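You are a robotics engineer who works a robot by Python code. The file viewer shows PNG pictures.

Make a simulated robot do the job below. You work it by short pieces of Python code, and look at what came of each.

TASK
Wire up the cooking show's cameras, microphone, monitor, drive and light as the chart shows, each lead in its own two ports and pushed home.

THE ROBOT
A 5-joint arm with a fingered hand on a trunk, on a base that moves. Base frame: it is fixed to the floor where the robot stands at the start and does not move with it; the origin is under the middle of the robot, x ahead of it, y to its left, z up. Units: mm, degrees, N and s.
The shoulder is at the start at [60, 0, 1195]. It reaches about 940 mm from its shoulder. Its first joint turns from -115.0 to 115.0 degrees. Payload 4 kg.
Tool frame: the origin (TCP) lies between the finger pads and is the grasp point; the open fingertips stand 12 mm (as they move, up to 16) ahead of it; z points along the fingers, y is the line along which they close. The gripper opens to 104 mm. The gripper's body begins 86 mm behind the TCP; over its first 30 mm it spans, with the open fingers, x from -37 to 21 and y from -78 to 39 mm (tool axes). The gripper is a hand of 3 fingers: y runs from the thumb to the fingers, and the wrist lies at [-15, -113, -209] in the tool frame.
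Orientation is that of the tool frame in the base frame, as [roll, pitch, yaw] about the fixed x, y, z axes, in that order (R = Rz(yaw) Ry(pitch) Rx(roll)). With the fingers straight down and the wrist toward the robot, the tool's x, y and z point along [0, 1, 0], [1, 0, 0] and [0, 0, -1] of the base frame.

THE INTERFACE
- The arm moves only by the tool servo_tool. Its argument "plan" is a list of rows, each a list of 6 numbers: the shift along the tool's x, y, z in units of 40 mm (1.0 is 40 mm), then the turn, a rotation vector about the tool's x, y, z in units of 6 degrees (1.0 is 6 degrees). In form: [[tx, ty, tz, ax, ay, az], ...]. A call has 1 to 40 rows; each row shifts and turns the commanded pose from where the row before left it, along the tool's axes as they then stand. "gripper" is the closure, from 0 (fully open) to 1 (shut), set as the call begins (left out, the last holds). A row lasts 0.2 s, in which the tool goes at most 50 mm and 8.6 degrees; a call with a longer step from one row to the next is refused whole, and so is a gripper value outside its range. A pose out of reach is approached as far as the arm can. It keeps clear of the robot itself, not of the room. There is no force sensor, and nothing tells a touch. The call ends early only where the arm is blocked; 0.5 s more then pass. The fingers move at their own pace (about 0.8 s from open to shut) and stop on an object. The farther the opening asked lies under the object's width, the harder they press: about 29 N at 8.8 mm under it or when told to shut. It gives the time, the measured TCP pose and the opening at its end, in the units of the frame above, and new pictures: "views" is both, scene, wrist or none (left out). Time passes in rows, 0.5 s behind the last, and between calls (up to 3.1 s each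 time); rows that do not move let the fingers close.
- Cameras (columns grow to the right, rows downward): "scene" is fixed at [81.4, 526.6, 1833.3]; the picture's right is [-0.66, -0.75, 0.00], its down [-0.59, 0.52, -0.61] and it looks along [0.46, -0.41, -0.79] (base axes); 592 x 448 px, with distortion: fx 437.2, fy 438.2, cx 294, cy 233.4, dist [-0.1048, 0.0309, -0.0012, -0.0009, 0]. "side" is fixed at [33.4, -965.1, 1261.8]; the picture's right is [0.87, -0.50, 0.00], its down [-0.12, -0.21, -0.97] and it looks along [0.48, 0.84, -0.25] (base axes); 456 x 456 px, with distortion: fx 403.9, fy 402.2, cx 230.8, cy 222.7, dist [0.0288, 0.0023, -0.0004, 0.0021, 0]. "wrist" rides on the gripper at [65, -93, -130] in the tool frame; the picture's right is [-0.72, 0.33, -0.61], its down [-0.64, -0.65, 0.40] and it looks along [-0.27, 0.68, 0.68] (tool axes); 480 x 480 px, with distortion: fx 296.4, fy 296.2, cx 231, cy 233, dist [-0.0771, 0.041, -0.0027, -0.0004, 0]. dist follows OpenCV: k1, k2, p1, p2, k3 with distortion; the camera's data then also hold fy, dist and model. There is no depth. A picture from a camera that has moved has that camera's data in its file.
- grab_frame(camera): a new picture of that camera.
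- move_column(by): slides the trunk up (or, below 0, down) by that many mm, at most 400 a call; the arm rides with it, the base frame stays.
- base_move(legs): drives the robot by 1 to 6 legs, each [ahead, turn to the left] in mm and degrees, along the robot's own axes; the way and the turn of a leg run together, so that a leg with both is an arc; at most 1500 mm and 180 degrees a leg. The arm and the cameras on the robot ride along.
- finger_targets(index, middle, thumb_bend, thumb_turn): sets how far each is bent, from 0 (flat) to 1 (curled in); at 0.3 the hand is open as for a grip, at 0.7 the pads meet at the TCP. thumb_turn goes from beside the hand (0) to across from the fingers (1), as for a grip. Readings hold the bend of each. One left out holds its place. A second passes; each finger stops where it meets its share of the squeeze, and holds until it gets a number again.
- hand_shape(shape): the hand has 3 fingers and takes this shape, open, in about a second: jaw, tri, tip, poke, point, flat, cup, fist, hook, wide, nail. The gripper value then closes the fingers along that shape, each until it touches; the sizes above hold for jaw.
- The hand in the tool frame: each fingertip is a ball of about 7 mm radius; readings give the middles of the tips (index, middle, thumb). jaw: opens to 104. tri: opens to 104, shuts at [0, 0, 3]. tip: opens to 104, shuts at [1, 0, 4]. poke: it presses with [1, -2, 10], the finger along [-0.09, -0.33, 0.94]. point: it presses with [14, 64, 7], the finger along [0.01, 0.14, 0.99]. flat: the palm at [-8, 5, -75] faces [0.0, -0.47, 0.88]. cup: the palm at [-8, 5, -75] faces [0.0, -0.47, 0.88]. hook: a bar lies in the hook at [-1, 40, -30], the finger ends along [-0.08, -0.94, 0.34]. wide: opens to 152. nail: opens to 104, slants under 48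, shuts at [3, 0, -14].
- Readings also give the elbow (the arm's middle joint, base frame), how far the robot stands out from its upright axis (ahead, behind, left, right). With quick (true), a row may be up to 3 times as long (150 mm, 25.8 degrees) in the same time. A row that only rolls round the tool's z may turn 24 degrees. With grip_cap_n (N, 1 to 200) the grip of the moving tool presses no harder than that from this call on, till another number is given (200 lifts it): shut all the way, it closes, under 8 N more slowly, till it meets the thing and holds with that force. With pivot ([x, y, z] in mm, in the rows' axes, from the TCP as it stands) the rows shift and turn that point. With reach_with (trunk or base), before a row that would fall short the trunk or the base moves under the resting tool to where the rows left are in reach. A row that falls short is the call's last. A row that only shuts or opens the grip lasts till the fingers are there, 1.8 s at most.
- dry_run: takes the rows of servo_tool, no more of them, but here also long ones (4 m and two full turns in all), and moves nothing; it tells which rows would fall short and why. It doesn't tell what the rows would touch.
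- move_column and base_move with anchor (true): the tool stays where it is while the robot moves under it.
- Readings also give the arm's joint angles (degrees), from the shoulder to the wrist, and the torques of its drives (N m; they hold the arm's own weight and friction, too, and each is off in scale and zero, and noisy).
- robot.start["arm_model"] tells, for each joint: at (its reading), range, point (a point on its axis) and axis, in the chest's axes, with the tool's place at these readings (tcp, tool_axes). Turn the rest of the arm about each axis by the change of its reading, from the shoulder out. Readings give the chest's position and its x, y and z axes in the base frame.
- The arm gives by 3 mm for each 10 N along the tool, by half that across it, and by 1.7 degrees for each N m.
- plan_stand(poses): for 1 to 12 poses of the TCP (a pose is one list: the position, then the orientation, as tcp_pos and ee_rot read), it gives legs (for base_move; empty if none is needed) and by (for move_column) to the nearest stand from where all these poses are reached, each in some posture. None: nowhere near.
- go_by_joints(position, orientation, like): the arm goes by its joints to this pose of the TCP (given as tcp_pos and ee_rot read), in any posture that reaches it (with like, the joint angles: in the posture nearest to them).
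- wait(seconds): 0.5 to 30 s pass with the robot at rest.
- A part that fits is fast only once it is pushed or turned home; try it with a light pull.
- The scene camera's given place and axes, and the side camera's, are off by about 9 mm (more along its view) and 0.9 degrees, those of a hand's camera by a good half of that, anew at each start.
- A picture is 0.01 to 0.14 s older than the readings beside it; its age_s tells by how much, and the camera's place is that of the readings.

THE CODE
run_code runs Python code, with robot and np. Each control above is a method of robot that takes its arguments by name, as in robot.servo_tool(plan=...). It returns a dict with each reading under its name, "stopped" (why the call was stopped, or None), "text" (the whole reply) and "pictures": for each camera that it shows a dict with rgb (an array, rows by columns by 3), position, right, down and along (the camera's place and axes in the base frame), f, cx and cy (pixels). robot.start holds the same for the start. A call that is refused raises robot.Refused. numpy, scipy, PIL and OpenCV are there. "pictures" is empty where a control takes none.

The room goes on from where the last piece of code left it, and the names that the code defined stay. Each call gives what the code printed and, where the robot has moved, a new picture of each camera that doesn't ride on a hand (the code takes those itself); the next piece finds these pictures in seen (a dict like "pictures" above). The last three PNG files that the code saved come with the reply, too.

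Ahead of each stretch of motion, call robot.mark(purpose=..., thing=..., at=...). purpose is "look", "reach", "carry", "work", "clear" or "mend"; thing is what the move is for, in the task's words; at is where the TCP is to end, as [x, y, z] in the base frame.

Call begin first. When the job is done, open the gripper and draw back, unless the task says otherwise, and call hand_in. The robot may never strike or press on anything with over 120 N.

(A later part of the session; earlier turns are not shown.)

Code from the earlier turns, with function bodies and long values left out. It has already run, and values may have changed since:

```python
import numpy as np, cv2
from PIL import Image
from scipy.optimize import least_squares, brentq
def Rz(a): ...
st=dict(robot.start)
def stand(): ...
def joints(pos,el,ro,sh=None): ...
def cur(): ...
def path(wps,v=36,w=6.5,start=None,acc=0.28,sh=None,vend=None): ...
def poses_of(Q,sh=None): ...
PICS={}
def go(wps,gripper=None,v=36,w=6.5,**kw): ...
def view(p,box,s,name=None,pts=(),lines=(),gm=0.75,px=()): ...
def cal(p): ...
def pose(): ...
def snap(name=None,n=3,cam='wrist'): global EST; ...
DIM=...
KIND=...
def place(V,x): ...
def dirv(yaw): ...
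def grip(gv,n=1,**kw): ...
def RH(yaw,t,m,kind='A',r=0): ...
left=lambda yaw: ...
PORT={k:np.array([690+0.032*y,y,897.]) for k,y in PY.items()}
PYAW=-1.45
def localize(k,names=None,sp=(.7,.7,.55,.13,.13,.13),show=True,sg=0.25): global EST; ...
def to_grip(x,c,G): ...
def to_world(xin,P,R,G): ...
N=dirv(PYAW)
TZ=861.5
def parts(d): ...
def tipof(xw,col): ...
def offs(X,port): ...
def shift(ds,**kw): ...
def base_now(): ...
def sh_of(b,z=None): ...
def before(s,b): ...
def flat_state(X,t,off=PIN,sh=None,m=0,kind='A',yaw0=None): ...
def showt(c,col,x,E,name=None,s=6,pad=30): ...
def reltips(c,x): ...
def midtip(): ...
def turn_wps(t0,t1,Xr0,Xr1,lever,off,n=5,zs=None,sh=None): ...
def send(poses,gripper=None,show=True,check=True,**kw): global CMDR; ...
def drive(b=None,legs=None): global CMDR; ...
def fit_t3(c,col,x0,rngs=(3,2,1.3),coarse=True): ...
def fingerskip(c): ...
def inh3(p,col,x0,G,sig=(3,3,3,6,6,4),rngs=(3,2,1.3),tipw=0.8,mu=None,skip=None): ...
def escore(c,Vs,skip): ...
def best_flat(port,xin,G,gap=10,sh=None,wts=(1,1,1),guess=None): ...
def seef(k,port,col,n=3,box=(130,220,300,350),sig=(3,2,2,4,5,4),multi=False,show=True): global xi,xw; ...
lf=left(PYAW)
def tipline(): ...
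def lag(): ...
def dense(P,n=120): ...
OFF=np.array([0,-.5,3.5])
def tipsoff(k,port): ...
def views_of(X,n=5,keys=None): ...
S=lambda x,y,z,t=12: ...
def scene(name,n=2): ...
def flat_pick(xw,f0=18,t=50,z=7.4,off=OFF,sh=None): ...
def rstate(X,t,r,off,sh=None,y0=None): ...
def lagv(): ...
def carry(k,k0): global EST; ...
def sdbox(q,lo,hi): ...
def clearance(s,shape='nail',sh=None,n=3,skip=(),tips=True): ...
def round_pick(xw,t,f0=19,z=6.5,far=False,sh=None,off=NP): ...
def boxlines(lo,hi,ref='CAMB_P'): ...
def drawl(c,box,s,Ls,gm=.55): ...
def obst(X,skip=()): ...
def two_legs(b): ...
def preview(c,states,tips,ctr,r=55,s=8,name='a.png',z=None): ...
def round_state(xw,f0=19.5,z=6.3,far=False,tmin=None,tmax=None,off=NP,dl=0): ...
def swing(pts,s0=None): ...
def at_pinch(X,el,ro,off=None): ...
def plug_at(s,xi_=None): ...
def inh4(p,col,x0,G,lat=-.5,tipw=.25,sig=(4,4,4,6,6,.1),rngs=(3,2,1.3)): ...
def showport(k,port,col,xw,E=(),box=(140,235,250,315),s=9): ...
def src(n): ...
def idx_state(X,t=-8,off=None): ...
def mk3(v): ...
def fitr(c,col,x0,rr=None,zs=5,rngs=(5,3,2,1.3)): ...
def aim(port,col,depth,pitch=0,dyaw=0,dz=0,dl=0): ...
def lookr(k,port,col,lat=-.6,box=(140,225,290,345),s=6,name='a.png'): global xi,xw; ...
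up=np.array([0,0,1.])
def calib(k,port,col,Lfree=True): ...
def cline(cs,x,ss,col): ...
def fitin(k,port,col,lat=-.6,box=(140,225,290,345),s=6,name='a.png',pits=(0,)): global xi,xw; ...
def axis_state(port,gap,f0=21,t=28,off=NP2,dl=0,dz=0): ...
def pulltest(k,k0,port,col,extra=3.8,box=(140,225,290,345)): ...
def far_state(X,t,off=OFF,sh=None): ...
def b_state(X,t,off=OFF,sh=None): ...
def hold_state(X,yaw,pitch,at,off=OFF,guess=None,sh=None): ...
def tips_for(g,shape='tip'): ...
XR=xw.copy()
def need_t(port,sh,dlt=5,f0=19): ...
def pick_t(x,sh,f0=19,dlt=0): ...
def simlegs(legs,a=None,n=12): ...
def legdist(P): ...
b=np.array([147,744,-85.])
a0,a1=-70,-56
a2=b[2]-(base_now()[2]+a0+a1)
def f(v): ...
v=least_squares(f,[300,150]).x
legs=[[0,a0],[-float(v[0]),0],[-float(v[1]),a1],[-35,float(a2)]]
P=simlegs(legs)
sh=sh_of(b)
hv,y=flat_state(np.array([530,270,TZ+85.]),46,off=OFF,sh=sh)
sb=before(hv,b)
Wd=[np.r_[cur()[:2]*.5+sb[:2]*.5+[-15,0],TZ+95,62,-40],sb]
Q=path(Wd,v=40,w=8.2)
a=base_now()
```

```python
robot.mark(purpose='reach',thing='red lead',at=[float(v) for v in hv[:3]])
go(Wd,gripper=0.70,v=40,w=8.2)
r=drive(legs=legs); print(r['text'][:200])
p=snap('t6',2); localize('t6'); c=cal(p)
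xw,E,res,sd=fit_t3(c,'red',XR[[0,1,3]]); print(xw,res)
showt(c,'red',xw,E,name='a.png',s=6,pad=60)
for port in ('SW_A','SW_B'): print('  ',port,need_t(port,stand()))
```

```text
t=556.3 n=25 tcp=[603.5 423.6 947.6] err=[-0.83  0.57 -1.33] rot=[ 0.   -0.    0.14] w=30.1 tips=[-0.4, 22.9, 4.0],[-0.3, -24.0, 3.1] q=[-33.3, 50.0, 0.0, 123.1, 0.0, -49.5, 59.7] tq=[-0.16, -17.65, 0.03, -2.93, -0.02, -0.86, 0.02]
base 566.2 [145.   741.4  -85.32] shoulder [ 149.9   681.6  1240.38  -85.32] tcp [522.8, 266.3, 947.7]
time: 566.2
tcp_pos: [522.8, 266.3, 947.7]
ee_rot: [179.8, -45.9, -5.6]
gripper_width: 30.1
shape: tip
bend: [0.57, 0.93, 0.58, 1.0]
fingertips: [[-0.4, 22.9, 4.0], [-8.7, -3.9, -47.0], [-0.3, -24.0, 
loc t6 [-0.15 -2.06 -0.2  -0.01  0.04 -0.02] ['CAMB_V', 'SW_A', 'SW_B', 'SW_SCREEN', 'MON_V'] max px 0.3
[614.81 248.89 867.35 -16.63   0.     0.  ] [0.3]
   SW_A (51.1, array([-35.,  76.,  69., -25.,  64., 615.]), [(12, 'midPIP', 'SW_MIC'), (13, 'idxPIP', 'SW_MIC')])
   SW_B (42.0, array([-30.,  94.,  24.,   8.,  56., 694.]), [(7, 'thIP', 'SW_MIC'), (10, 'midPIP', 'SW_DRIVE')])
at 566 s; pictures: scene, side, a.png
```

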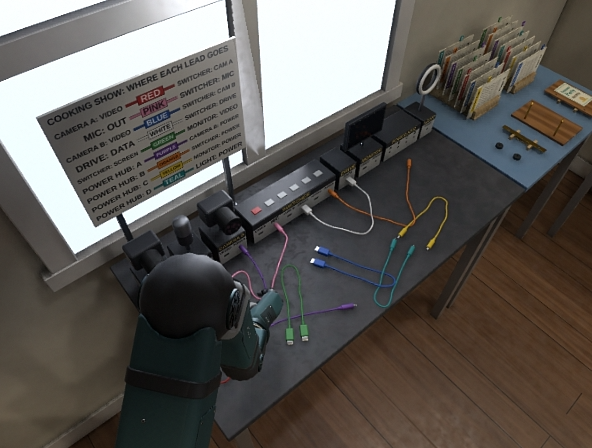

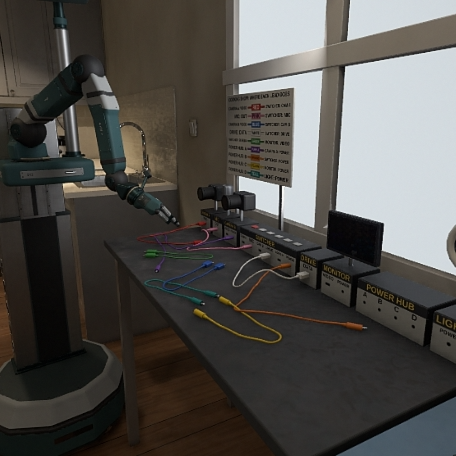

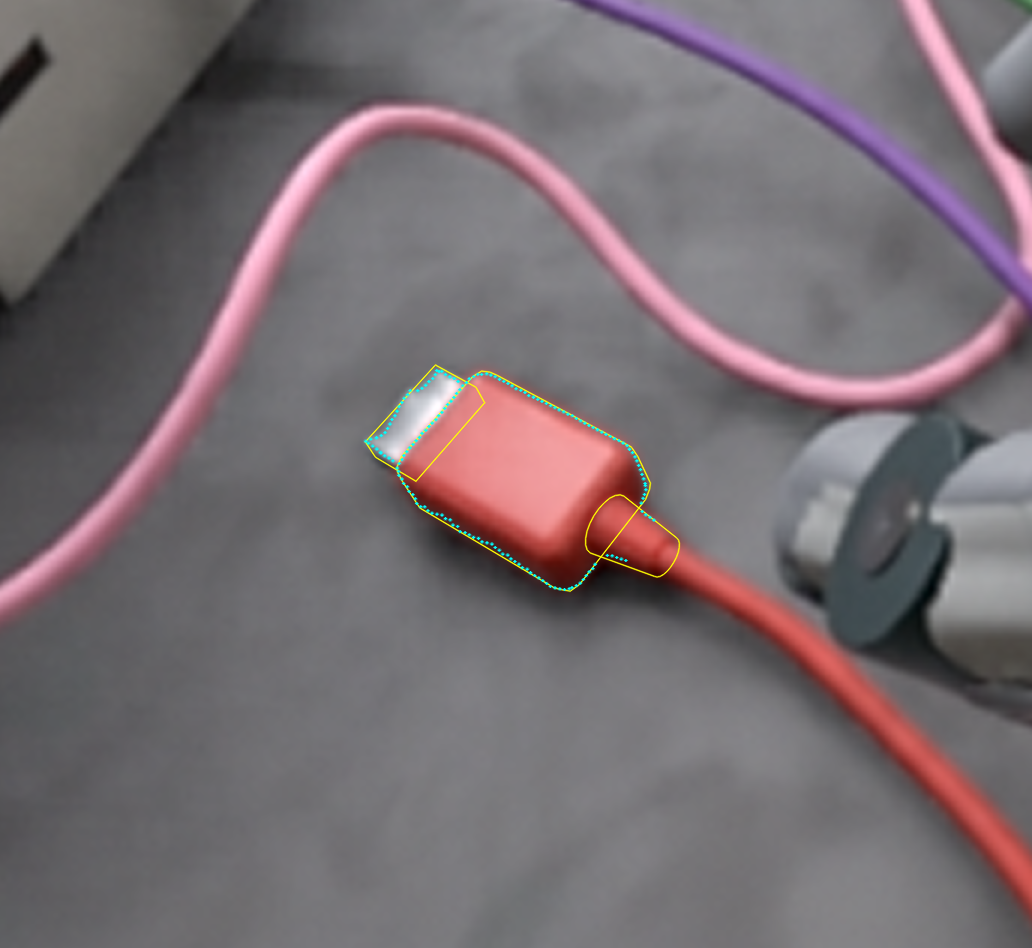

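```python
Ti=np.array(st['fingertips'][0]); mid=midtip()
def ns(X,t,off): return flat_state(np.array(X,float),t,off=off)[0]
W1=[ns([596,233,TZ+28],50,Ti),ns([605.6,231.5,TZ+8.6],50,Ti)]
W2=[ns([608,237,TZ+8.6],50,Ti),ns([610,243.3,TZ+8.6],50,Ti)]
sp_,y=flat_state(np.array([597.3,258,TZ+8.2]),51,off=OFF); print(y)
robot.mark(purpose='reach',thing='red lead',at=[float(v) for v in sp_[:3]])
Q=np.vstack([path(W1,v=24),path(W2,v=6,start=W1[-1]),path([ns([606,238.5,TZ+8.6],50,Ti),sp_],v=8,start=W2[-1])])
send(poses_of(Q))
p=snap('t7',2); localize('t7'); c=cal(p)
for x0 in ([616,257,-2],[615,253,-9]):
    xw,E,res,sd=fit_t3(c,'red',x0); print(xw,res,reltips(c,xw).ravel(),tipline())
showt(c,'red',xw,E,name='a.png',s=6,pad=40)
```

```text
-3.101754138513932
t=570.6 n=21 tcp=[594.5 258.5 872.4] err=[-0.06  0.85  0.5 ] rot=[0.08 0.3  0.28] w=30.1 tips=[-0.4, 22.9, 4.0],[-0.3, -24.0, 3.1] q=[-38.2, 66.8, 0.0, 105.6, 0.0, -51.9, 63.9] tq=[0.02, -20.48, 0.32, -2.9, -0.01, -0.99, 0.07]
loc t7 [ 0.01 -1.36  0.19  0.05 -0.02 -0.05] ['CAMB_V', 'SW_A', 'SW_B', 'SW_SCREEN'] max px 0.27
[618.62 259.22 867.35  -9.92   0.     0.  ] [0.14] [-17.3  -27.91   1.73 -23.65  18.56   2.48] (np.float64(-0.693822543205631), np.float64(0.9202799389797184), np.float64(46.90874118967595))
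[617.28 253.73 867.35 -15.23   0.     0.  ] [0.35] [-14.79 -23.74   1.73 -25.41  21.95   2.48] (np.float64(-0.693822543205631), np.float64(0.9202799389797184), np.float64(46.90874118967595))
at 571 s; pictures: scene, side, a.png
```

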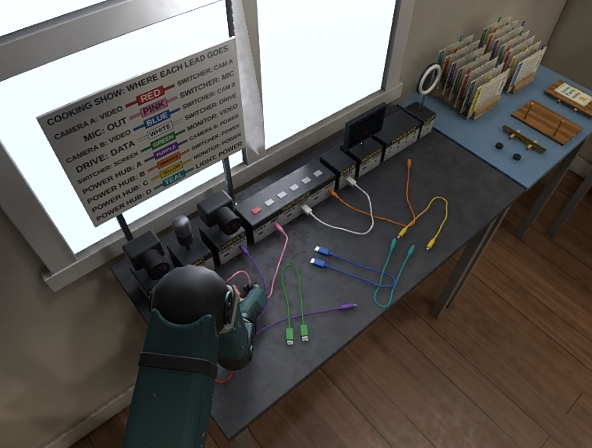

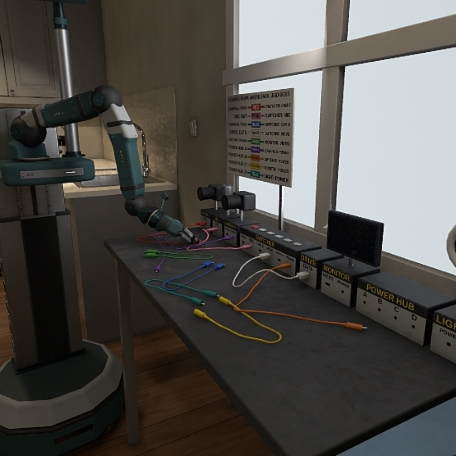

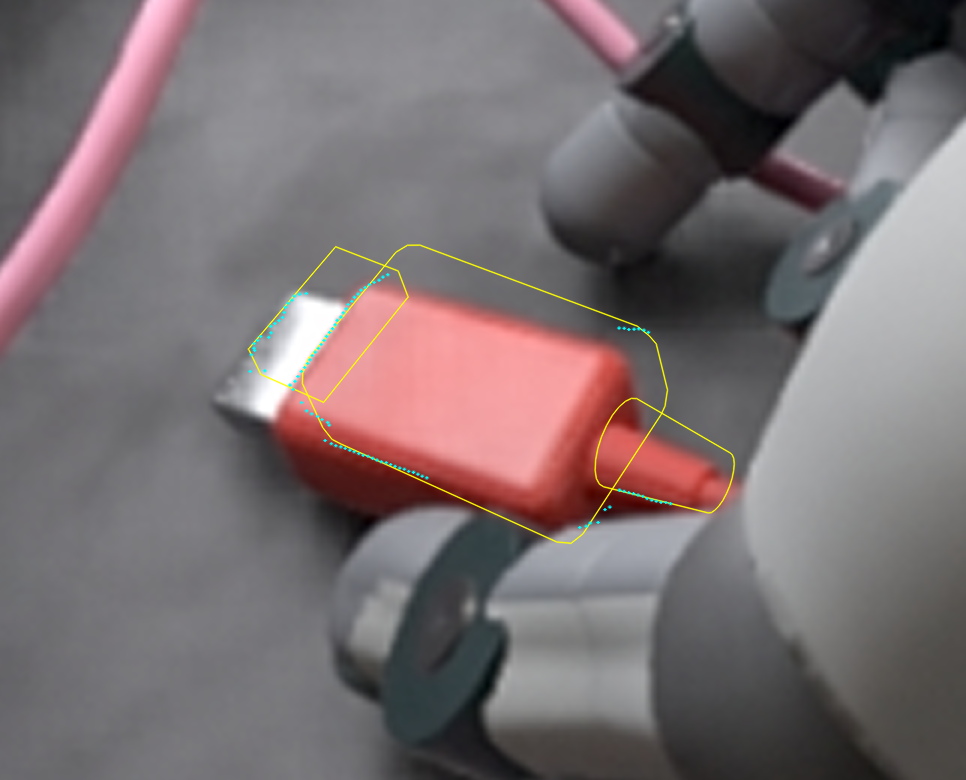

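```python
Lf=left(-3); Fw=dirv(-3)
shift([Lf*4,Lf*8+Fw*.3,Lf*12+Fw*.6,Lf*15.5+Fw*.8,Lf*16.5+Fw,Lf*14.5+Fw],gripper=0.755)
p=snap('t8',2); localize('t8'); c=cal(p)
def fit_flat(c,col,x0,dl=(-3,0,3),dy=(-4,0,4),show='a.png'):
    best=None
    for a in dl:
        for b_ in dy:
            x=np.array(x0,float)+np.r_[left(x0[2])[:2]*a,b_]
            try: xw_,E,res,sd=fit_t3(c,col,x,rngs=(4,2.5,1.3),coarse=False)
            except Exception: continue
            sc=escore(c,[place(V,xw_) for V in parts(DIM[KIND[col]])],fingerskip(c))
            if best is None or sc>best[0]: best=(sc,xw_,E,res)
    sc,xw_,E,res=best; print('plug',xw_,res,'tips',reltips(c,xw_).ravel(),'tipline yaw',round(tipline()[0]+PYAW,1))
    if show: showt(c,col,xw_,E,name=show,s=6,pad=40)
    return xw_
xw=fit_flat(c,'red',[619,268,-4])
```

```text
t=572.1 n=6 tcp=[597.4 273.3 871.5] err=[ 0.54  1.16 -0.48] rot=[0.04 0.02 0.17] w=25.7 tips=[0.6, 19.6, 4.1],[0.0, -21.0, 2.9] q=[-39.3, 66.5, 0.0, 107.1, 0.0, -53.2, 63.9] tq=[-0.34, -19.79, 0.21, -2.75, -0.01, -0.89, 0.09]
loc t8 [-0.24 -1.34  0.43  0.01 -0.04 -0.07] ['CAMB_V', 'SW_A', 'SW_B', 'SW_SCREEN'] max px 0.2
plug [621.15 267.36 867.35  -6.89   0.     0.  ] [0.12] tips [-18.68 -17.38   2.47 -23.53  22.95   2.84] tipline yaw -0.0
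at 572 s; pictures: scene, side, a.png
```

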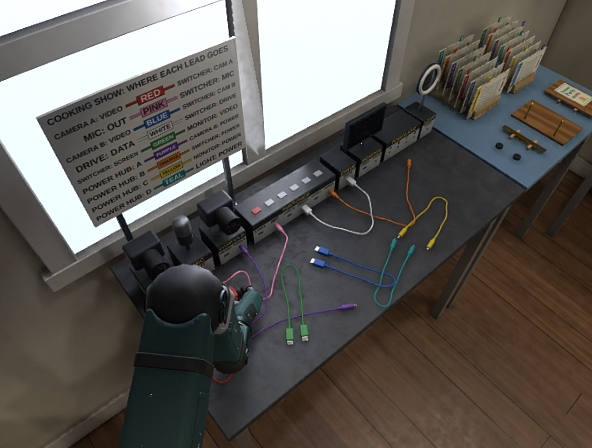

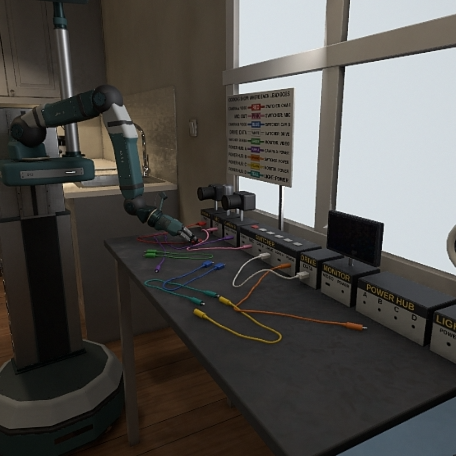

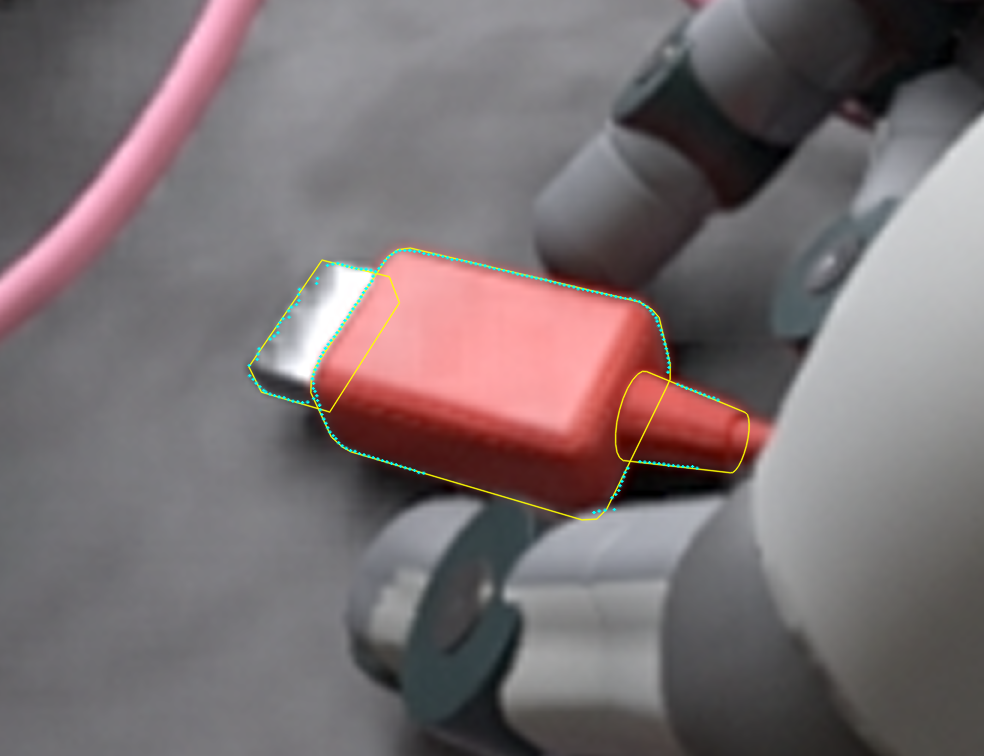

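```python
shift([Fw*1.8-Lf*1.8-up*1.0])
grip(1.0,grip_cap_n=5)
P,R=pose(); mid=midtip(); X0=P+R@mid; X0[2]=TZ+7.6
Wt,y=turn_wps(51,44,X0-20*dirv(-2),X0-20*dirv(-2),20,mid,n=2); print(y)
send(poses_of(Wt)); grip(1.0,grip_cap_n=200)
p=snap('t9',2); localize('t9'); c=cal(p)
xw=fit_flat(c,'red',[621,269,1],show=None)
G=RH(0,44,0).T; xi=to_grip(xw,c,G); xi,sd,E,res,q=inh3(p,'red',xi,G); xw=to_world(xi,c['P'],c['R'],G); print(xi,xw,res,q.ravel()); showt(c,'red',xw,E,name='a.png',s=6,pad=40)
print(best_flat('SW_A',xi,G,gap=10,guess=np.r_[660,108,895,40,58]))
```

```text
t=572.6 n=1 tcp=[597.5 270.9 871.3] err=[-1.82  0.74  0.31] rot=[ 0.09 -0.04  0.02] w=25.5 tips=[0.6, 19.6, 4.1],[0.0, -21.0, 2.9] q=[-39.3, 66.8, 0.0, 106.5, 0.0, -52.9, 63.9] tq=[-0.43, -19.64, 0.23, -2.55, -0.06, -0.79, 0.03]
t=573.9 tcp=[597.3, 270.9, 871.3] w=13.4 tips=[[-0.3, 15.2, 3.8], [-8.9, -3.5, -51.6], [-0.1, -15.3, 3.0]] bend=[0.62, 0.96, 0.66, 1.0] tq=[-0.28, -19.46, 0.21, -2.15, -0.04, -0.65, 0.02]
1.2494066493880622
t=574.8 n=2 tcp=[599.  273.6 872.3] err=[1.4  1.69 0.62] rot=[0.07 0.   0.12] w=13.2 tips=[-0.3, 15.2, 3.8],[1.1, -13.8, 2.3] q=[-39.4, 64.0, 0.0, 106.5, 0.0, -45.3, 58.1] tq=[0.16, -18.81, 0.18, -2.56, 0.0, -0.53, -0.02]
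t=575.5 tcp=[599.1, 273.8, 872.2] w=14.6 tips=[[0.8, 15.1, 3.8], [-8.0, -3.0, -56.7], [0.1, -14.2, 2.9]] bend=[0.64, 0.99, 0.65, 1.0] tq=[-0.22, -19.76, 0.22, -2.89, -0.03, -0.84, 0.05]
loc t9 [-0.69 -1.93 -0.16  0.08  0.01 -0.05] ['CAMB_V', 'SW_A', 'SW_B', 'SW_SCREEN'] max px 0.25
plug [621.31 271.84 867.35  -0.22   0.     0.  ] [0.23] tips [-19.01 -14.91   2.2  -20.88  14.35   2.43] tipline yaw 3.4
[22.59 -1.03 -5.03 -3.11 -2.83 -0.64] [621.32 271.49 866.76  -1.87  -2.75  -0.51] [0.21] [-18.7  -15.12   1.77 -21.43  14.08   2.12]
(array([661.28, 111.12, 898.13,  33.65,  57.15]), array([-2.08,  2.43, -4.82]))
at 575 s; pictures: scene, side, a.png
```

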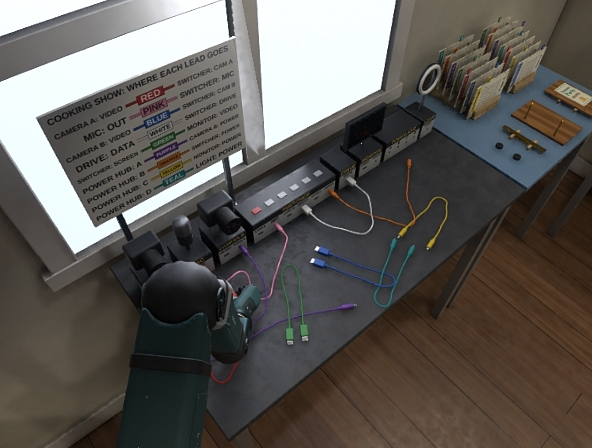

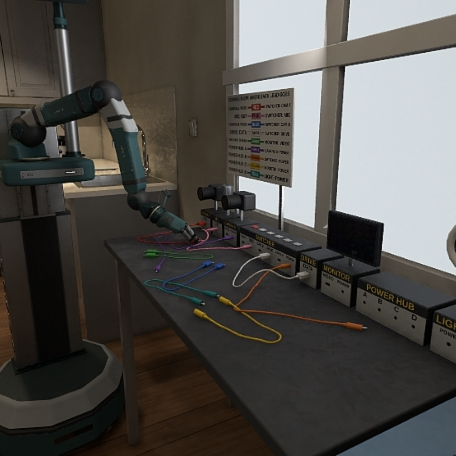

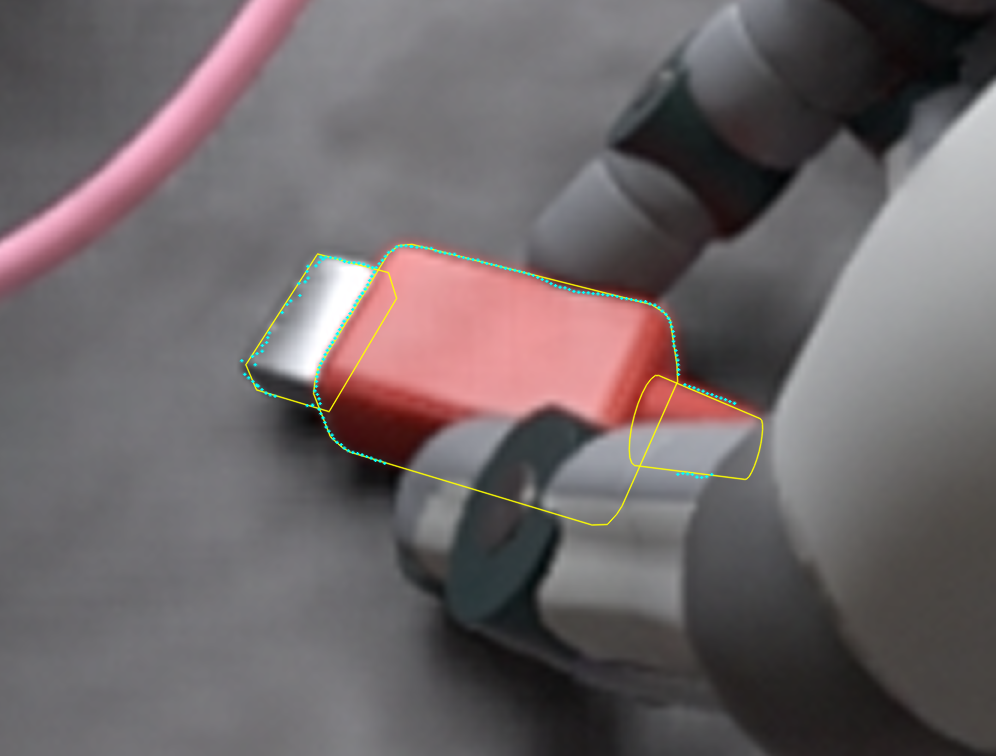

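```python
for k in PICS:
    q=PICS[k]
    if 'st' in q and 'tips' in q and q['st'].get('shape')=='tip' and q['st']['gripper_width']<21 and q['rgb'].shape[1]==480: print(k,q['st']['time'],q['st']['gripper_width'],q['st']['fingertips'][0],q['st']['fingertips'][2],q['st']['bend'],round(q['tcp'][2]-TZ))
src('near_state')
for wts in ((1,1,1),(1,1,3),(1,.5,3),(1,1,10),(2,.7,3)):
    s,e=best_flat('SW_A',xi,G,gap=0,guess=np.r_[660,108,895,40,58],wts=wts); print(wts,s,e,clearance(s,'tip',tips=False))
```

```text
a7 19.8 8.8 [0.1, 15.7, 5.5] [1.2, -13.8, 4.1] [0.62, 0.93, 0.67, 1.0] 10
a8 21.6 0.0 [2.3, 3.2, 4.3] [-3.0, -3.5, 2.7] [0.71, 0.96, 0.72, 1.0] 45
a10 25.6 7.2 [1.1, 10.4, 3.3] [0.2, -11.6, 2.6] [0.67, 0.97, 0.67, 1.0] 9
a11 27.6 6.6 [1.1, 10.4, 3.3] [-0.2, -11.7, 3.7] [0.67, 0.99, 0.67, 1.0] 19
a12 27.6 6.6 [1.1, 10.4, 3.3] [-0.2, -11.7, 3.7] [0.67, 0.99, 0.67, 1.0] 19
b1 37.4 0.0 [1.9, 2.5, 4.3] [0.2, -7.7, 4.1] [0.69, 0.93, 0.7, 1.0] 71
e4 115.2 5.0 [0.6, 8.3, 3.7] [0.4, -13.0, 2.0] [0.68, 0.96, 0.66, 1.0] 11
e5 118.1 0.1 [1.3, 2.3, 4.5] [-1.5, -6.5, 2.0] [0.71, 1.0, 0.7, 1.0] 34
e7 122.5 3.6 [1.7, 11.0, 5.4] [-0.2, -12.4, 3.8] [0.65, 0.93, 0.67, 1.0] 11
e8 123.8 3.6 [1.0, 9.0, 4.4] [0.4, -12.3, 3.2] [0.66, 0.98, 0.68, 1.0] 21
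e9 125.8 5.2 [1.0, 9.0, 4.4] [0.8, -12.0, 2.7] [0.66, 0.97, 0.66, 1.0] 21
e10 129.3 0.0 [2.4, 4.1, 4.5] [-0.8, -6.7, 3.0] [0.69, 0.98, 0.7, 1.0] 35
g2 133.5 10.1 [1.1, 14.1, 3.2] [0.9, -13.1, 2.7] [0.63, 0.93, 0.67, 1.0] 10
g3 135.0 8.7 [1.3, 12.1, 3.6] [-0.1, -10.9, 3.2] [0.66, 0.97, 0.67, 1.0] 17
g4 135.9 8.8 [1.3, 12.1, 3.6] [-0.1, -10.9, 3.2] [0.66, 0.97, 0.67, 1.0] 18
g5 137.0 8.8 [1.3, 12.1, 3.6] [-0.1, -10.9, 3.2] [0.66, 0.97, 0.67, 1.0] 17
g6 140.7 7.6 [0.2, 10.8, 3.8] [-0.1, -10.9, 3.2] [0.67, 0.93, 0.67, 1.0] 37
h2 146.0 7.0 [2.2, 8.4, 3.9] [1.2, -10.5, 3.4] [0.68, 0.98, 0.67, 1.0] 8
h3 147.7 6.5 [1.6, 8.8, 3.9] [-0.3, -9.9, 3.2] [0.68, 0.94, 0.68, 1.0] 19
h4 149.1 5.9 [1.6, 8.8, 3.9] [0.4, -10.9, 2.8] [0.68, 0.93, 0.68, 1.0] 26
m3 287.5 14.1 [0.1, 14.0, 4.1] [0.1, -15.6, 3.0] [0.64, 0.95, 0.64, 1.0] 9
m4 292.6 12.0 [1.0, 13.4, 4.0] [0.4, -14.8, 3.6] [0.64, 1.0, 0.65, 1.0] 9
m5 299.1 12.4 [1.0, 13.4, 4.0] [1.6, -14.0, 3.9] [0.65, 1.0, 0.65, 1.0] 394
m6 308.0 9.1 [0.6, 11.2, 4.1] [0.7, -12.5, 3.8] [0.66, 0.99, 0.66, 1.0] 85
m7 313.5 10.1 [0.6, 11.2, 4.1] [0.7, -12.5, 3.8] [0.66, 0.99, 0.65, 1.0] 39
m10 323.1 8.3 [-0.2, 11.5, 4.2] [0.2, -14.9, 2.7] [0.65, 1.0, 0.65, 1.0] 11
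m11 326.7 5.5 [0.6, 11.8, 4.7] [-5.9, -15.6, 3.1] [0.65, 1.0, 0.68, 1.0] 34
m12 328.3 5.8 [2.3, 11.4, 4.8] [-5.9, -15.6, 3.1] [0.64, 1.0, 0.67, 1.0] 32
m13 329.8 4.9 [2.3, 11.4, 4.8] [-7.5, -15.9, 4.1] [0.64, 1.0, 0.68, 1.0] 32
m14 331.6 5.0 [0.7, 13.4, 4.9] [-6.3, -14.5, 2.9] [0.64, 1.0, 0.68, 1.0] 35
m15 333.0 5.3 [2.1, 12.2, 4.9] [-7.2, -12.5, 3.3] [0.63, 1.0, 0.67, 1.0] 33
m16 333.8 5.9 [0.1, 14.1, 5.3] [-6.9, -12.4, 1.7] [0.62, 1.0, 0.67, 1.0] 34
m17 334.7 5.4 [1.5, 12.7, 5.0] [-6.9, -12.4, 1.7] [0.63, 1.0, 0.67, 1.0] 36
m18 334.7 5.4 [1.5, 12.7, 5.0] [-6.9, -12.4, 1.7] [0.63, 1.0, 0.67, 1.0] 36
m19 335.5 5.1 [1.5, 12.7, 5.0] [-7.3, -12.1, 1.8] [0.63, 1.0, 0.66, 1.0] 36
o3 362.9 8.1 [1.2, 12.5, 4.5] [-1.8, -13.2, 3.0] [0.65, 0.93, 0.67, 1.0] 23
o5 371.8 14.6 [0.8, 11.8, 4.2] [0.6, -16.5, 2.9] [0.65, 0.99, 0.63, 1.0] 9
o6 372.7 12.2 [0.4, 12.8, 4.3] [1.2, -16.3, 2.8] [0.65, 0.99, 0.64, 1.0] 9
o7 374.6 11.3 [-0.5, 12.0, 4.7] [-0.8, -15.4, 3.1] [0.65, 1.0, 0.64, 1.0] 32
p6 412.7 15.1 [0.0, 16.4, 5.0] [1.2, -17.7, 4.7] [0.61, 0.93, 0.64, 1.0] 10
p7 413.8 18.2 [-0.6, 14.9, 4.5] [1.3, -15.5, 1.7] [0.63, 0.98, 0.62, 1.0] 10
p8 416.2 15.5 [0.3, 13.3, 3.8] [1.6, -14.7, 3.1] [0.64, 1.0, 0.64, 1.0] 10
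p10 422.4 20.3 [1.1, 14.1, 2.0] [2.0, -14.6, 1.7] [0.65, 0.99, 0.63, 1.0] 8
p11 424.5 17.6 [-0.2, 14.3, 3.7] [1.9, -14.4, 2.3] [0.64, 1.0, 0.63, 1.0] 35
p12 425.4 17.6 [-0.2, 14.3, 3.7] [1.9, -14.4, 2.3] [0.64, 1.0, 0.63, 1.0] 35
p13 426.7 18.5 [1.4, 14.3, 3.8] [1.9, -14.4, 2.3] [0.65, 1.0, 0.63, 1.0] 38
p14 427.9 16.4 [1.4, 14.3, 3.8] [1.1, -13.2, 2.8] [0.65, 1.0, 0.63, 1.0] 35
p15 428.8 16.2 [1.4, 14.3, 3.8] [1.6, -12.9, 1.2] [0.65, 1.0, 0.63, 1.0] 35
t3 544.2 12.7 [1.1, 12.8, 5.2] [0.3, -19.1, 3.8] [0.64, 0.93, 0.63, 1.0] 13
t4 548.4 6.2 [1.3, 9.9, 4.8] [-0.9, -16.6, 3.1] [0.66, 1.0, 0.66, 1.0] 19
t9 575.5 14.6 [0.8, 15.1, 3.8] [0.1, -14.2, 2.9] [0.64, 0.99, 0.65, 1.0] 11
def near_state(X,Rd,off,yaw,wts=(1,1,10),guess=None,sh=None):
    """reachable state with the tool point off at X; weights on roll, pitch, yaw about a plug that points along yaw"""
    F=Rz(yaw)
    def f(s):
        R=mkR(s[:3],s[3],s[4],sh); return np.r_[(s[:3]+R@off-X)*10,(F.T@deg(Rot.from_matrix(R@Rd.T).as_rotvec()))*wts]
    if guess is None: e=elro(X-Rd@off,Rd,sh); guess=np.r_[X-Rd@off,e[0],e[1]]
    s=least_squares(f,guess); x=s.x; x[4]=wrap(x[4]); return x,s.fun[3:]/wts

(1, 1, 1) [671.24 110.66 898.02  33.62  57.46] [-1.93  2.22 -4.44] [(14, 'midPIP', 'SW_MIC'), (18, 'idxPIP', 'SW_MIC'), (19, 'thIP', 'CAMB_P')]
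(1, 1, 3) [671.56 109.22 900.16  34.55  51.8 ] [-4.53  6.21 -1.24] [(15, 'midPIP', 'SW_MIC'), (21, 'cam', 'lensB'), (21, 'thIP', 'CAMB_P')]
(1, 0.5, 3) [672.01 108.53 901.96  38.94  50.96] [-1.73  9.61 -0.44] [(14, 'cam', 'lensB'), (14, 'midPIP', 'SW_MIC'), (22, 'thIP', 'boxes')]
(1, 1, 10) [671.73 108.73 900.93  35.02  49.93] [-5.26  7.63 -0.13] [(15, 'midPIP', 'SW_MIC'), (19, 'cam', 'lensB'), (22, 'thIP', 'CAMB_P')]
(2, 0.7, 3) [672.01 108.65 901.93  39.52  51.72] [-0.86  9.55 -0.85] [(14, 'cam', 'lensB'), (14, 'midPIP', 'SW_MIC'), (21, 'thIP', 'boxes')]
at 575 s; pictures: none, as the robot has not moved
```

```python
P,R=pose(); mid=midtip(); X0=P+R@mid; X0[2]=TZ+7.3
Wt,y=turn_wps(44,34,X0-12*dirv(1),X0-12*dirv(1),12,mid,n=3); print(y)
robot.mark(purpose='carry',thing='red lead',at=[float(v) for v in PORT['SW_A']-N*35])
send(poses_of(Wt),gripper=1.0,grip_cap_n=8)
p=snap('t10',2); localize('t10'); c=cal(p)
xw=fit_flat(c,'red',[620,275,6],show=None)
G=RH(0,35,0).T; xi=to_grip(xw,c,G); xi,sd,E,res,q=inh3(p,'red',xi,G); xw=to_world(xi,c['P'],c['R'],G); print(xi,xw,res,q.ravel()); showt(c,'red',xw,E,name='a.png',s=6,pad=40)
for wts in ((1,1,1),(1,1,3)):
    s,e=best_flat('SW_A',xi,G,gap=0,guess=np.r_[660,108,895,40,58],wts=wts); print(wts,s,e,clearance(s,'tip',tips=False))
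```

```text
7.672808743291606
t=576.6 n=3 tcp=[597.1 275.8 871.4] err=[-1.88  2.62  0.07] rot=[ 0.18 -0.08 -0.16] w=14.7 tips=[0.8, 15.1, 3.8],[0.9, -13.4, 2.3] q=[-39.6, 61.0, 0.0, 104.9, 0.0, -34.3, 48.6] tq=[-0.39, -17.75, 0.04, -2.89, -0.02, -0.08, -0.11]
loc t10 [ 0.19 -1.96  0.57  0.03 -0.05 -0.05] ['CAMB_V', 'SW_A', 'SW_B', 'SW_SCREEN'] max px 0.29
plug [620.98 274.21 867.35   3.19   0.     0.  ] [0.17] tips [-19.15 -14.64   1.91 -22.05  13.72   3.33] tipline yaw 9.0
[23.14 -2.32 -4.95 -5.21 -0.85 -0.4 ] [621.1  273.86 866.72   2.31  -1.74  -0.22] [0.17] [-19.09 -14.59   1.91 -22.47  13.72   3.34]
(1, 1, 1) [670.55 109.32 898.01  40.6   49.05] [-0.73  0.83 -1.29] [(11, 'cam', 'lensB'), (12, 'midPIP', 'SW_MIC'), (19, 'idxPIP', 'SW_MIC')]
(1, 1, 3) [670.61 108.84 898.5   40.67  47.53] [-1.45  1.73 -0.29] [(11, 'cam', 'lensB'), (13, 'midPIP', 'SW_MIC'), (20, 'idxPIP', 'SW_MIC')]
at 577 s; pictures: scene, side, a.png
```

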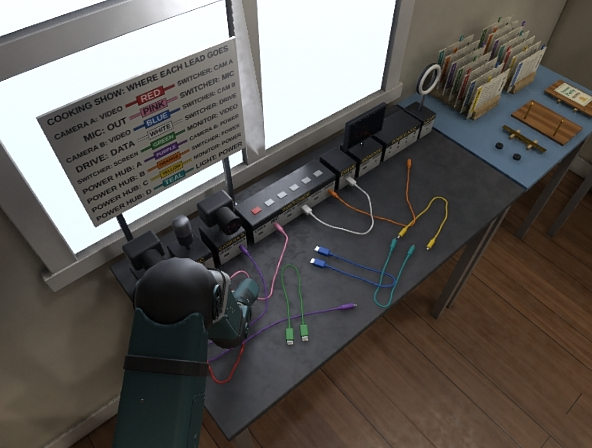

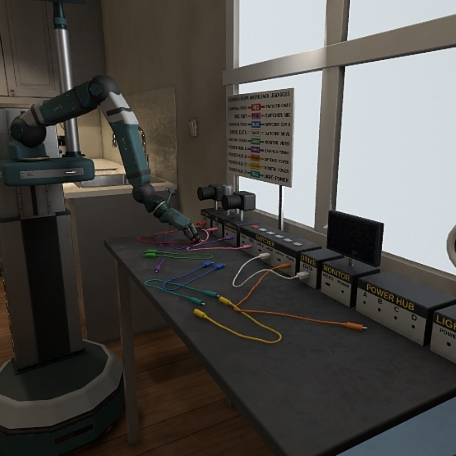

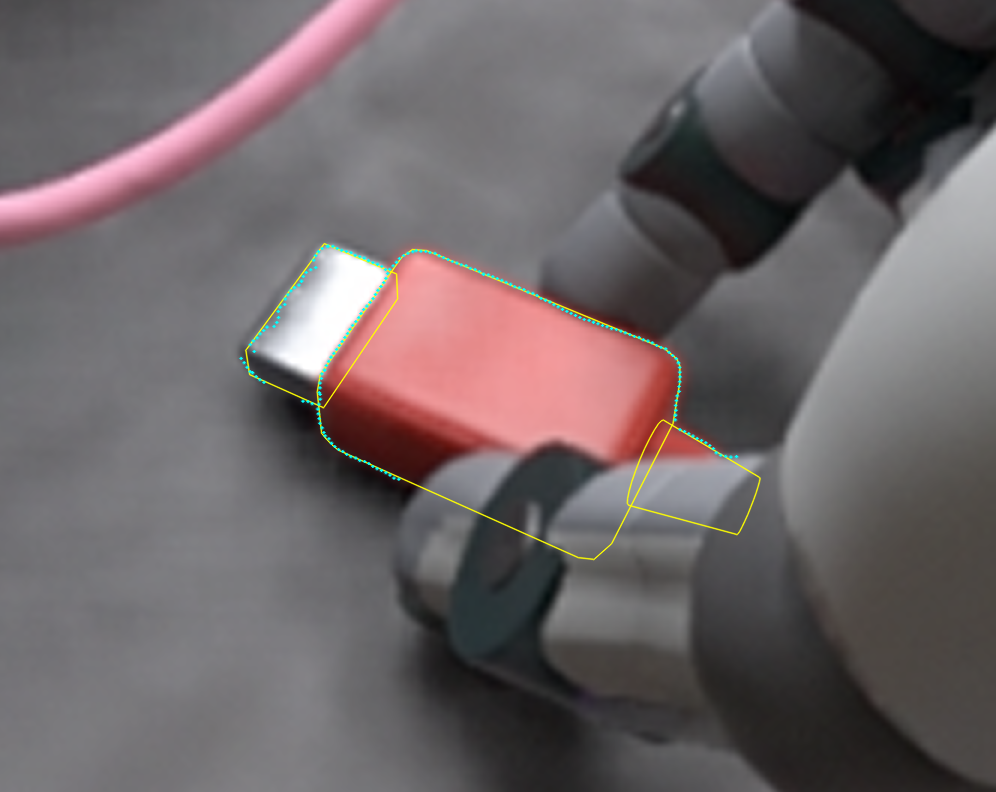

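```python
s0=cur(); gs=np.r_[660,108,895,40,48]
sB=best_flat('SW_A',xi,G,gap=13,guess=gs,wts=(1,1,3))[0]; sA=best_flat('SW_A',xi,G,gap=32,guess=gs,wts=(1,1,3))[0]
W=[s0+[0,-3,24,0,0],np.r_[598,200,TZ+58,41,48],sA+[-8,14,14,0,0],sB]
Q=path(W,v=22); print(len(Q),min(clearance(s,'tip',n=1,tips=False)[0] for s in Q))
go(W,gripper=1.0,v=22,grip_cap_n=200)
p,c,im=seef('t11','SW_A','red'); print(lag(),tipline())
```

```text
14 (18, 'midPIP', 'SW_MIC')
t=580.0 n=14 tcp=[658.2 109.9 898.1] err=[ 0.53  0.64 -0.71] rot=[ 0.34 -0.08 -0.06] w=11.8 tips=[0.8, 13.9, 3.9],[1.5, -14.5, 2.6] q=[-34.3, 72.7, 0.0, 66.5, 0.0, -8.4, 46.9] tq=[-0.5, -24.11, 0.09, -6.91, -0.05, -0.87, 0.03]
in hand [23.83 -0.92 -5.68 -1.47 -0.66  5.15] [0.18] 186 tips [-20.63 -13.22   3.91 -21.55  15.19   2.81] 
world [681.45 109.89 891.84   1.88  -2.2    3.98]
front [-12.35   1.79  -1.12] tip [-4.37  2.25 -1.43] ports ['SW_A', 'SW_B', 'SW_SCREEN']
[-0.2   0.3  -0.08] (np.float64(5.109860992802472), np.float64(1.8401124935345863), np.float64(28.438354382769763))
at 580 s; pictures: scene, side, a.png
```

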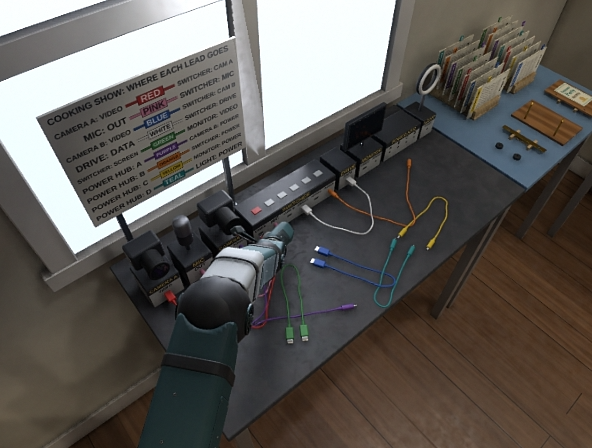

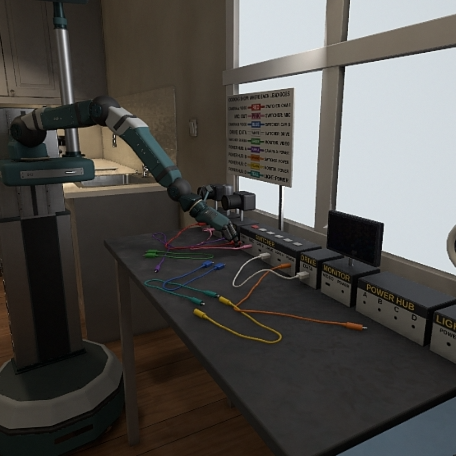

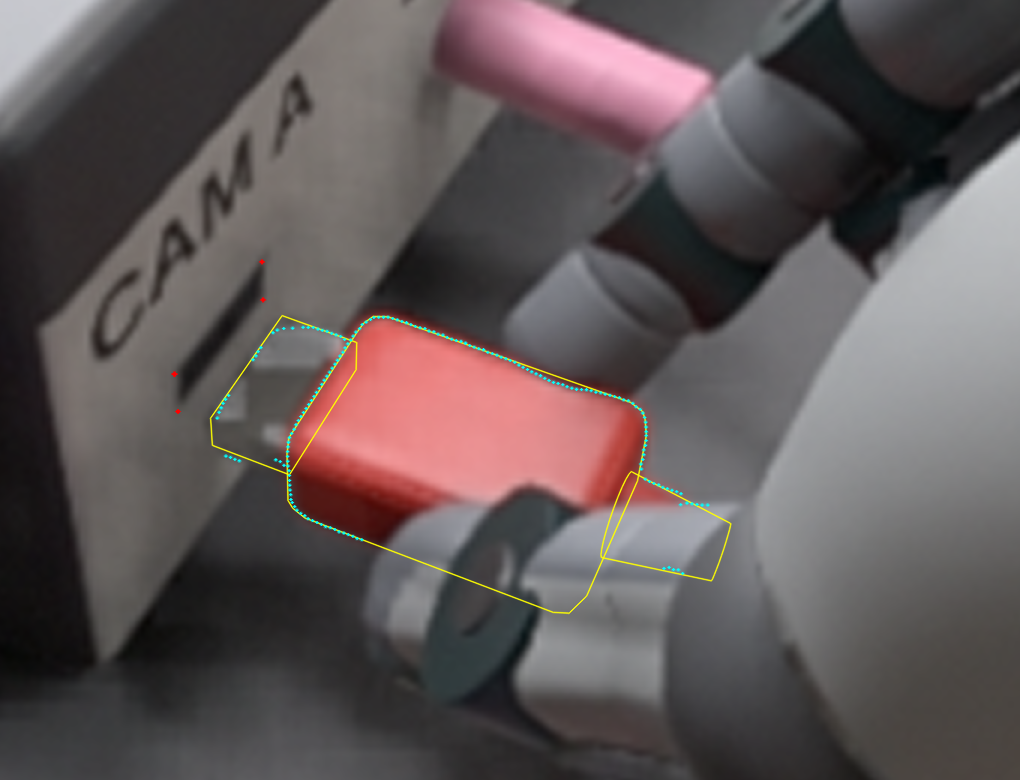

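```python
p=PICS['t11']; c=cal(p)
x2,sd,E,res,q=inh3(p,'red',xi,G,sig=(3,3,3,6,6,6),tipw=.3); xw2=to_world(x2,c['P'],c['R'],G); print(x2,res,q.ravel(),xw2,offs(tipof(xw2,'red'),'SW_A'))
xi=(xi+x2)/2
s,e=best_flat('SW_A',xi,G,gap=9.3,guess=cur(),wts=(1,1,2)); print(s-cur(),e)
robot.mark(purpose='work',thing='red lead',at=[float(v) for v in s[:3]+N*9])
s0=cur(); send(poses_of([s0+(s-s0)*.6,s]))
p,c,im=seef('t12','SW_A','red'); print(lag(),tipline())
```

```text
[23.69 -0.52 -4.96 -1.31 -0.11  7.09] [0.14] [-20.49 -13.48   3.88 -21.31  14.88   1.83] [681.3  110.29 892.55   2.05  -1.66   5.93] [-4.53  2.68 -0.64]
[ 2.65 -1.2  -1.75 -4.82  3.37] [ 2.78 -3.03  1.41]
t=581.2 n=2 tcp=[659.6 110.6 897. ] err=[-0.81  2.27  0.61] rot=[-0.09  0.19  0.22] w=11.8 tips=[0.8, 13.9, 3.9],[1.5, -14.5, 2.6] q=[-34.3, 73.5, 0.0, 68.7, 0.0, -16.1, 49.8] tq=[-0.3, -24.0, 0.19, -6.24, 0.01, -1.03, 0.13]
in hand [23.74 -0.35 -4.79 -0.48  0.76  8.23] [0.15] 188 tips [-20.71 -13.25   4.27 -21.1   15.07   1.66] 
world [683.88 109.77 893.2    1.07   3.91   4.73]
front [-9.92  1.73  0.24] tip [-1.94  2.08  0.79] ports ['SW_B', 'SW_SCREEN']
[ 0.42 -0.83  0.09] (np.float64(3.266221868874118), np.float64(-0.577143313115675), np.float64(28.438354382769763))
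at 581 s; pictures: scene, side, a.png
```

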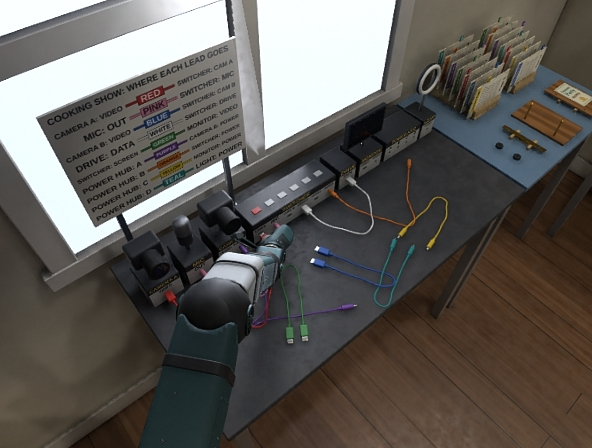

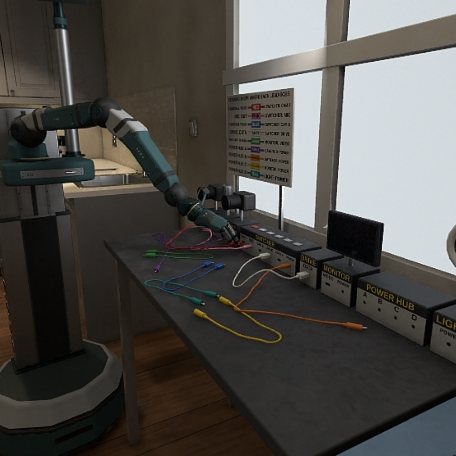

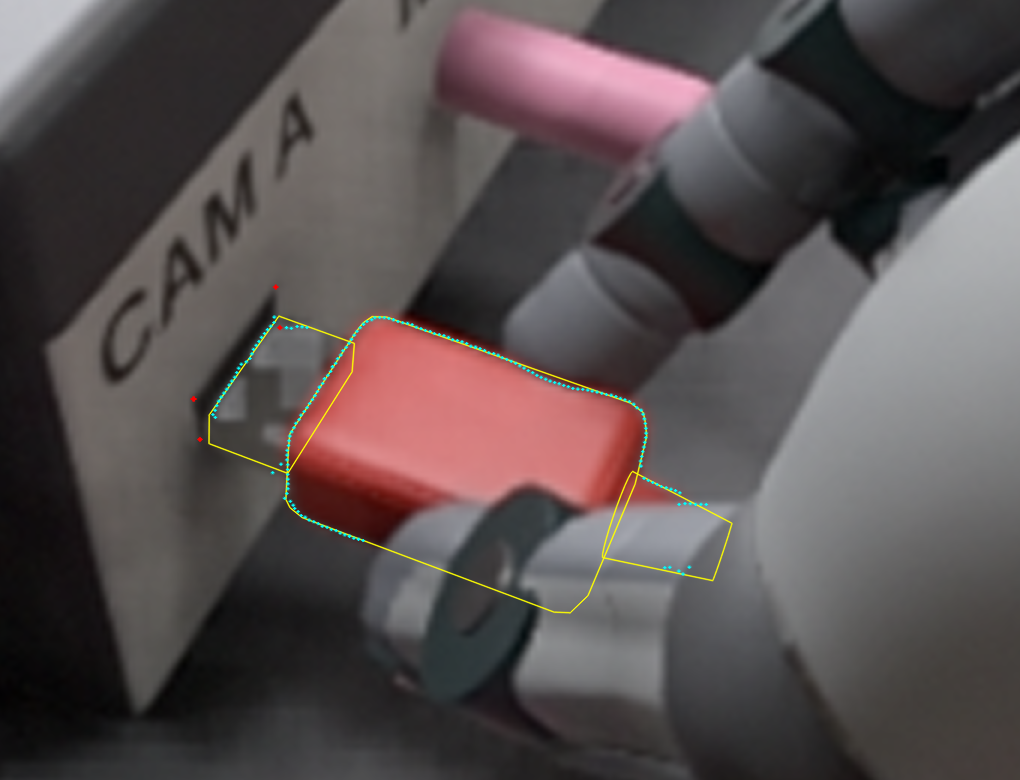

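```python
d=-lf*2.2-up*.8
shift([d*.8,d+N*.8,d+N*2.8,d+N*4.8])
p,c,im=seef('t13','SW_A','red'); print(lag(),tipline())
```

```text
t=582.7 n=4 tcp=[663.  106.4 896.6] err=[-1.65 -1.06  0.74] rot=[-0.03 -0.06 -0.15] w=12.2 tips=[2.9, 13.9, 4.0],[-0.1, -14.2, 3.2] q=[-34.3, 74.3, 0.0, 66.9, 0.0, -15.0, 49.9] tq=[-4.67, -25.77, 0.2, -7.71, 0.0, -1.52, 0.2]
in hand [21.55  0.5  -6.25  2.31 -2.86  7.29] [0.17] 186 tips [-17.65 -13.12   5.47 -19.38  14.7    0.74] 
world [684.59 107.08 891.81   3.63   0.16   3.73]
front [-9.14 -0.94 -1.15] tip [-1.17 -0.23 -1.13] ports ['SW_B', 'SW_SCREEN']
[ 1.29  0.03 -1.71] (np.float64(8.583080686438503), np.float64(-5.905079788984049), np.float64(28.271009886454348))
at 583 s; pictures: scene, side, a.png
```

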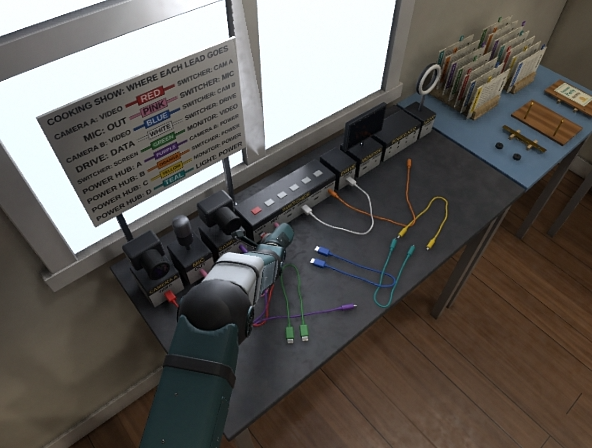

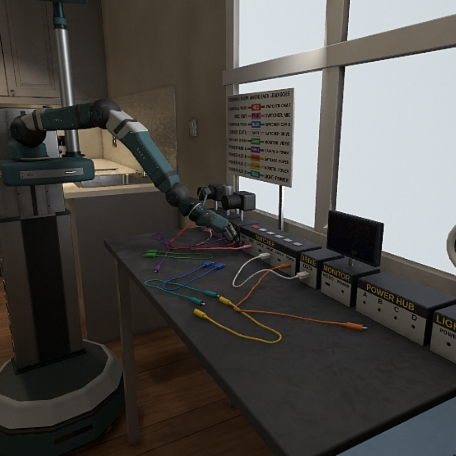

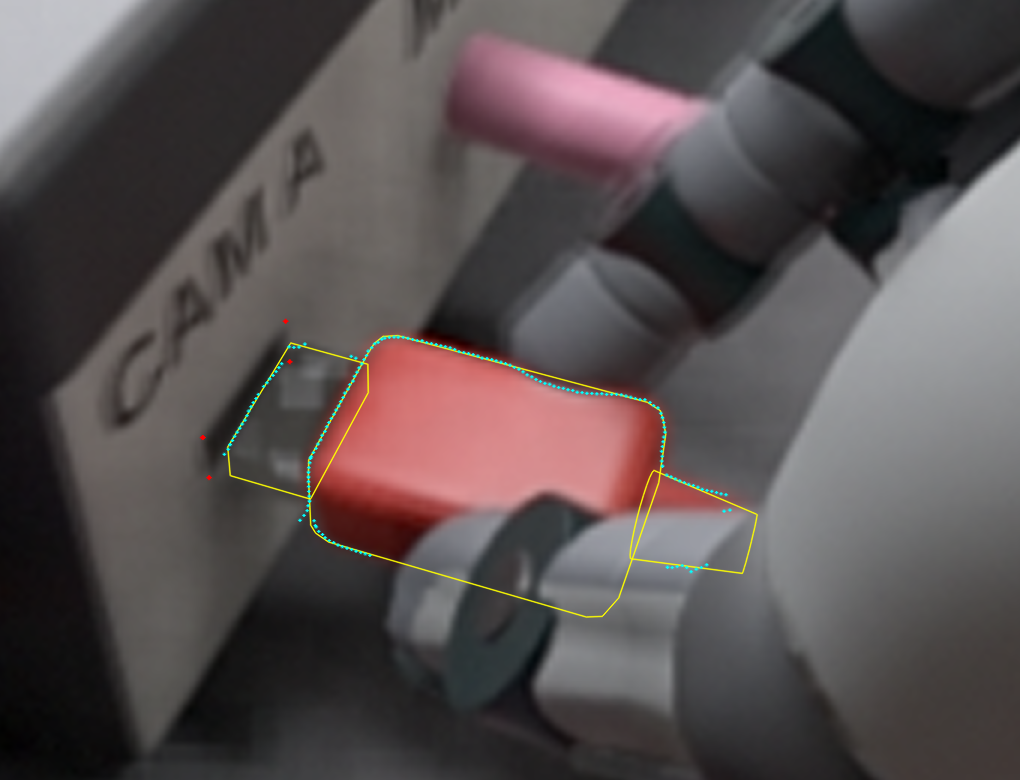

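```python
p,c,im=seef('t14','SW_A','red',n=4,multi=True,box=(140,235,280,345)); print(p['st']['time'],lag(),tipline(),st['fingertips'],tipsoff('t14','SW_A'))
b=view(c,(150,260,215,320),14,gm=.6); Image.fromarray(b).save('b.png')
```

```text
in hand [21.24  0.36 -6.33  2.12 -2.48  5.62] sd [0.09 0.23 0.37 0.4  0.63 1.23] [0.17] 189 48 tips [-17.28 -13.18   5.29 -19.1   14.76   1.39] 
world [684.55 106.99 891.74   3.48   0.56   2.06]
front [-9.18 -1.03 -1.22] tip [-1.21 -0.34 -1.14] ports ['SW_B', 'SW_SCREEN']
582.7 [ 1.03 -0.02 -1.73] (np.float64(8.602466197346795), np.float64(-5.907426065608748), np.float64(28.27100988645437)) [[2.9, 13.9, 4.0], [-7.8, -2.1, -59.1], [-0.1, -14.2, 3.2]] [[-25.3, -15.8, 3.4], [-29.5, 12.0, 0.5]]
at 583 s; pictures: scene, side, a.png, b.png
```

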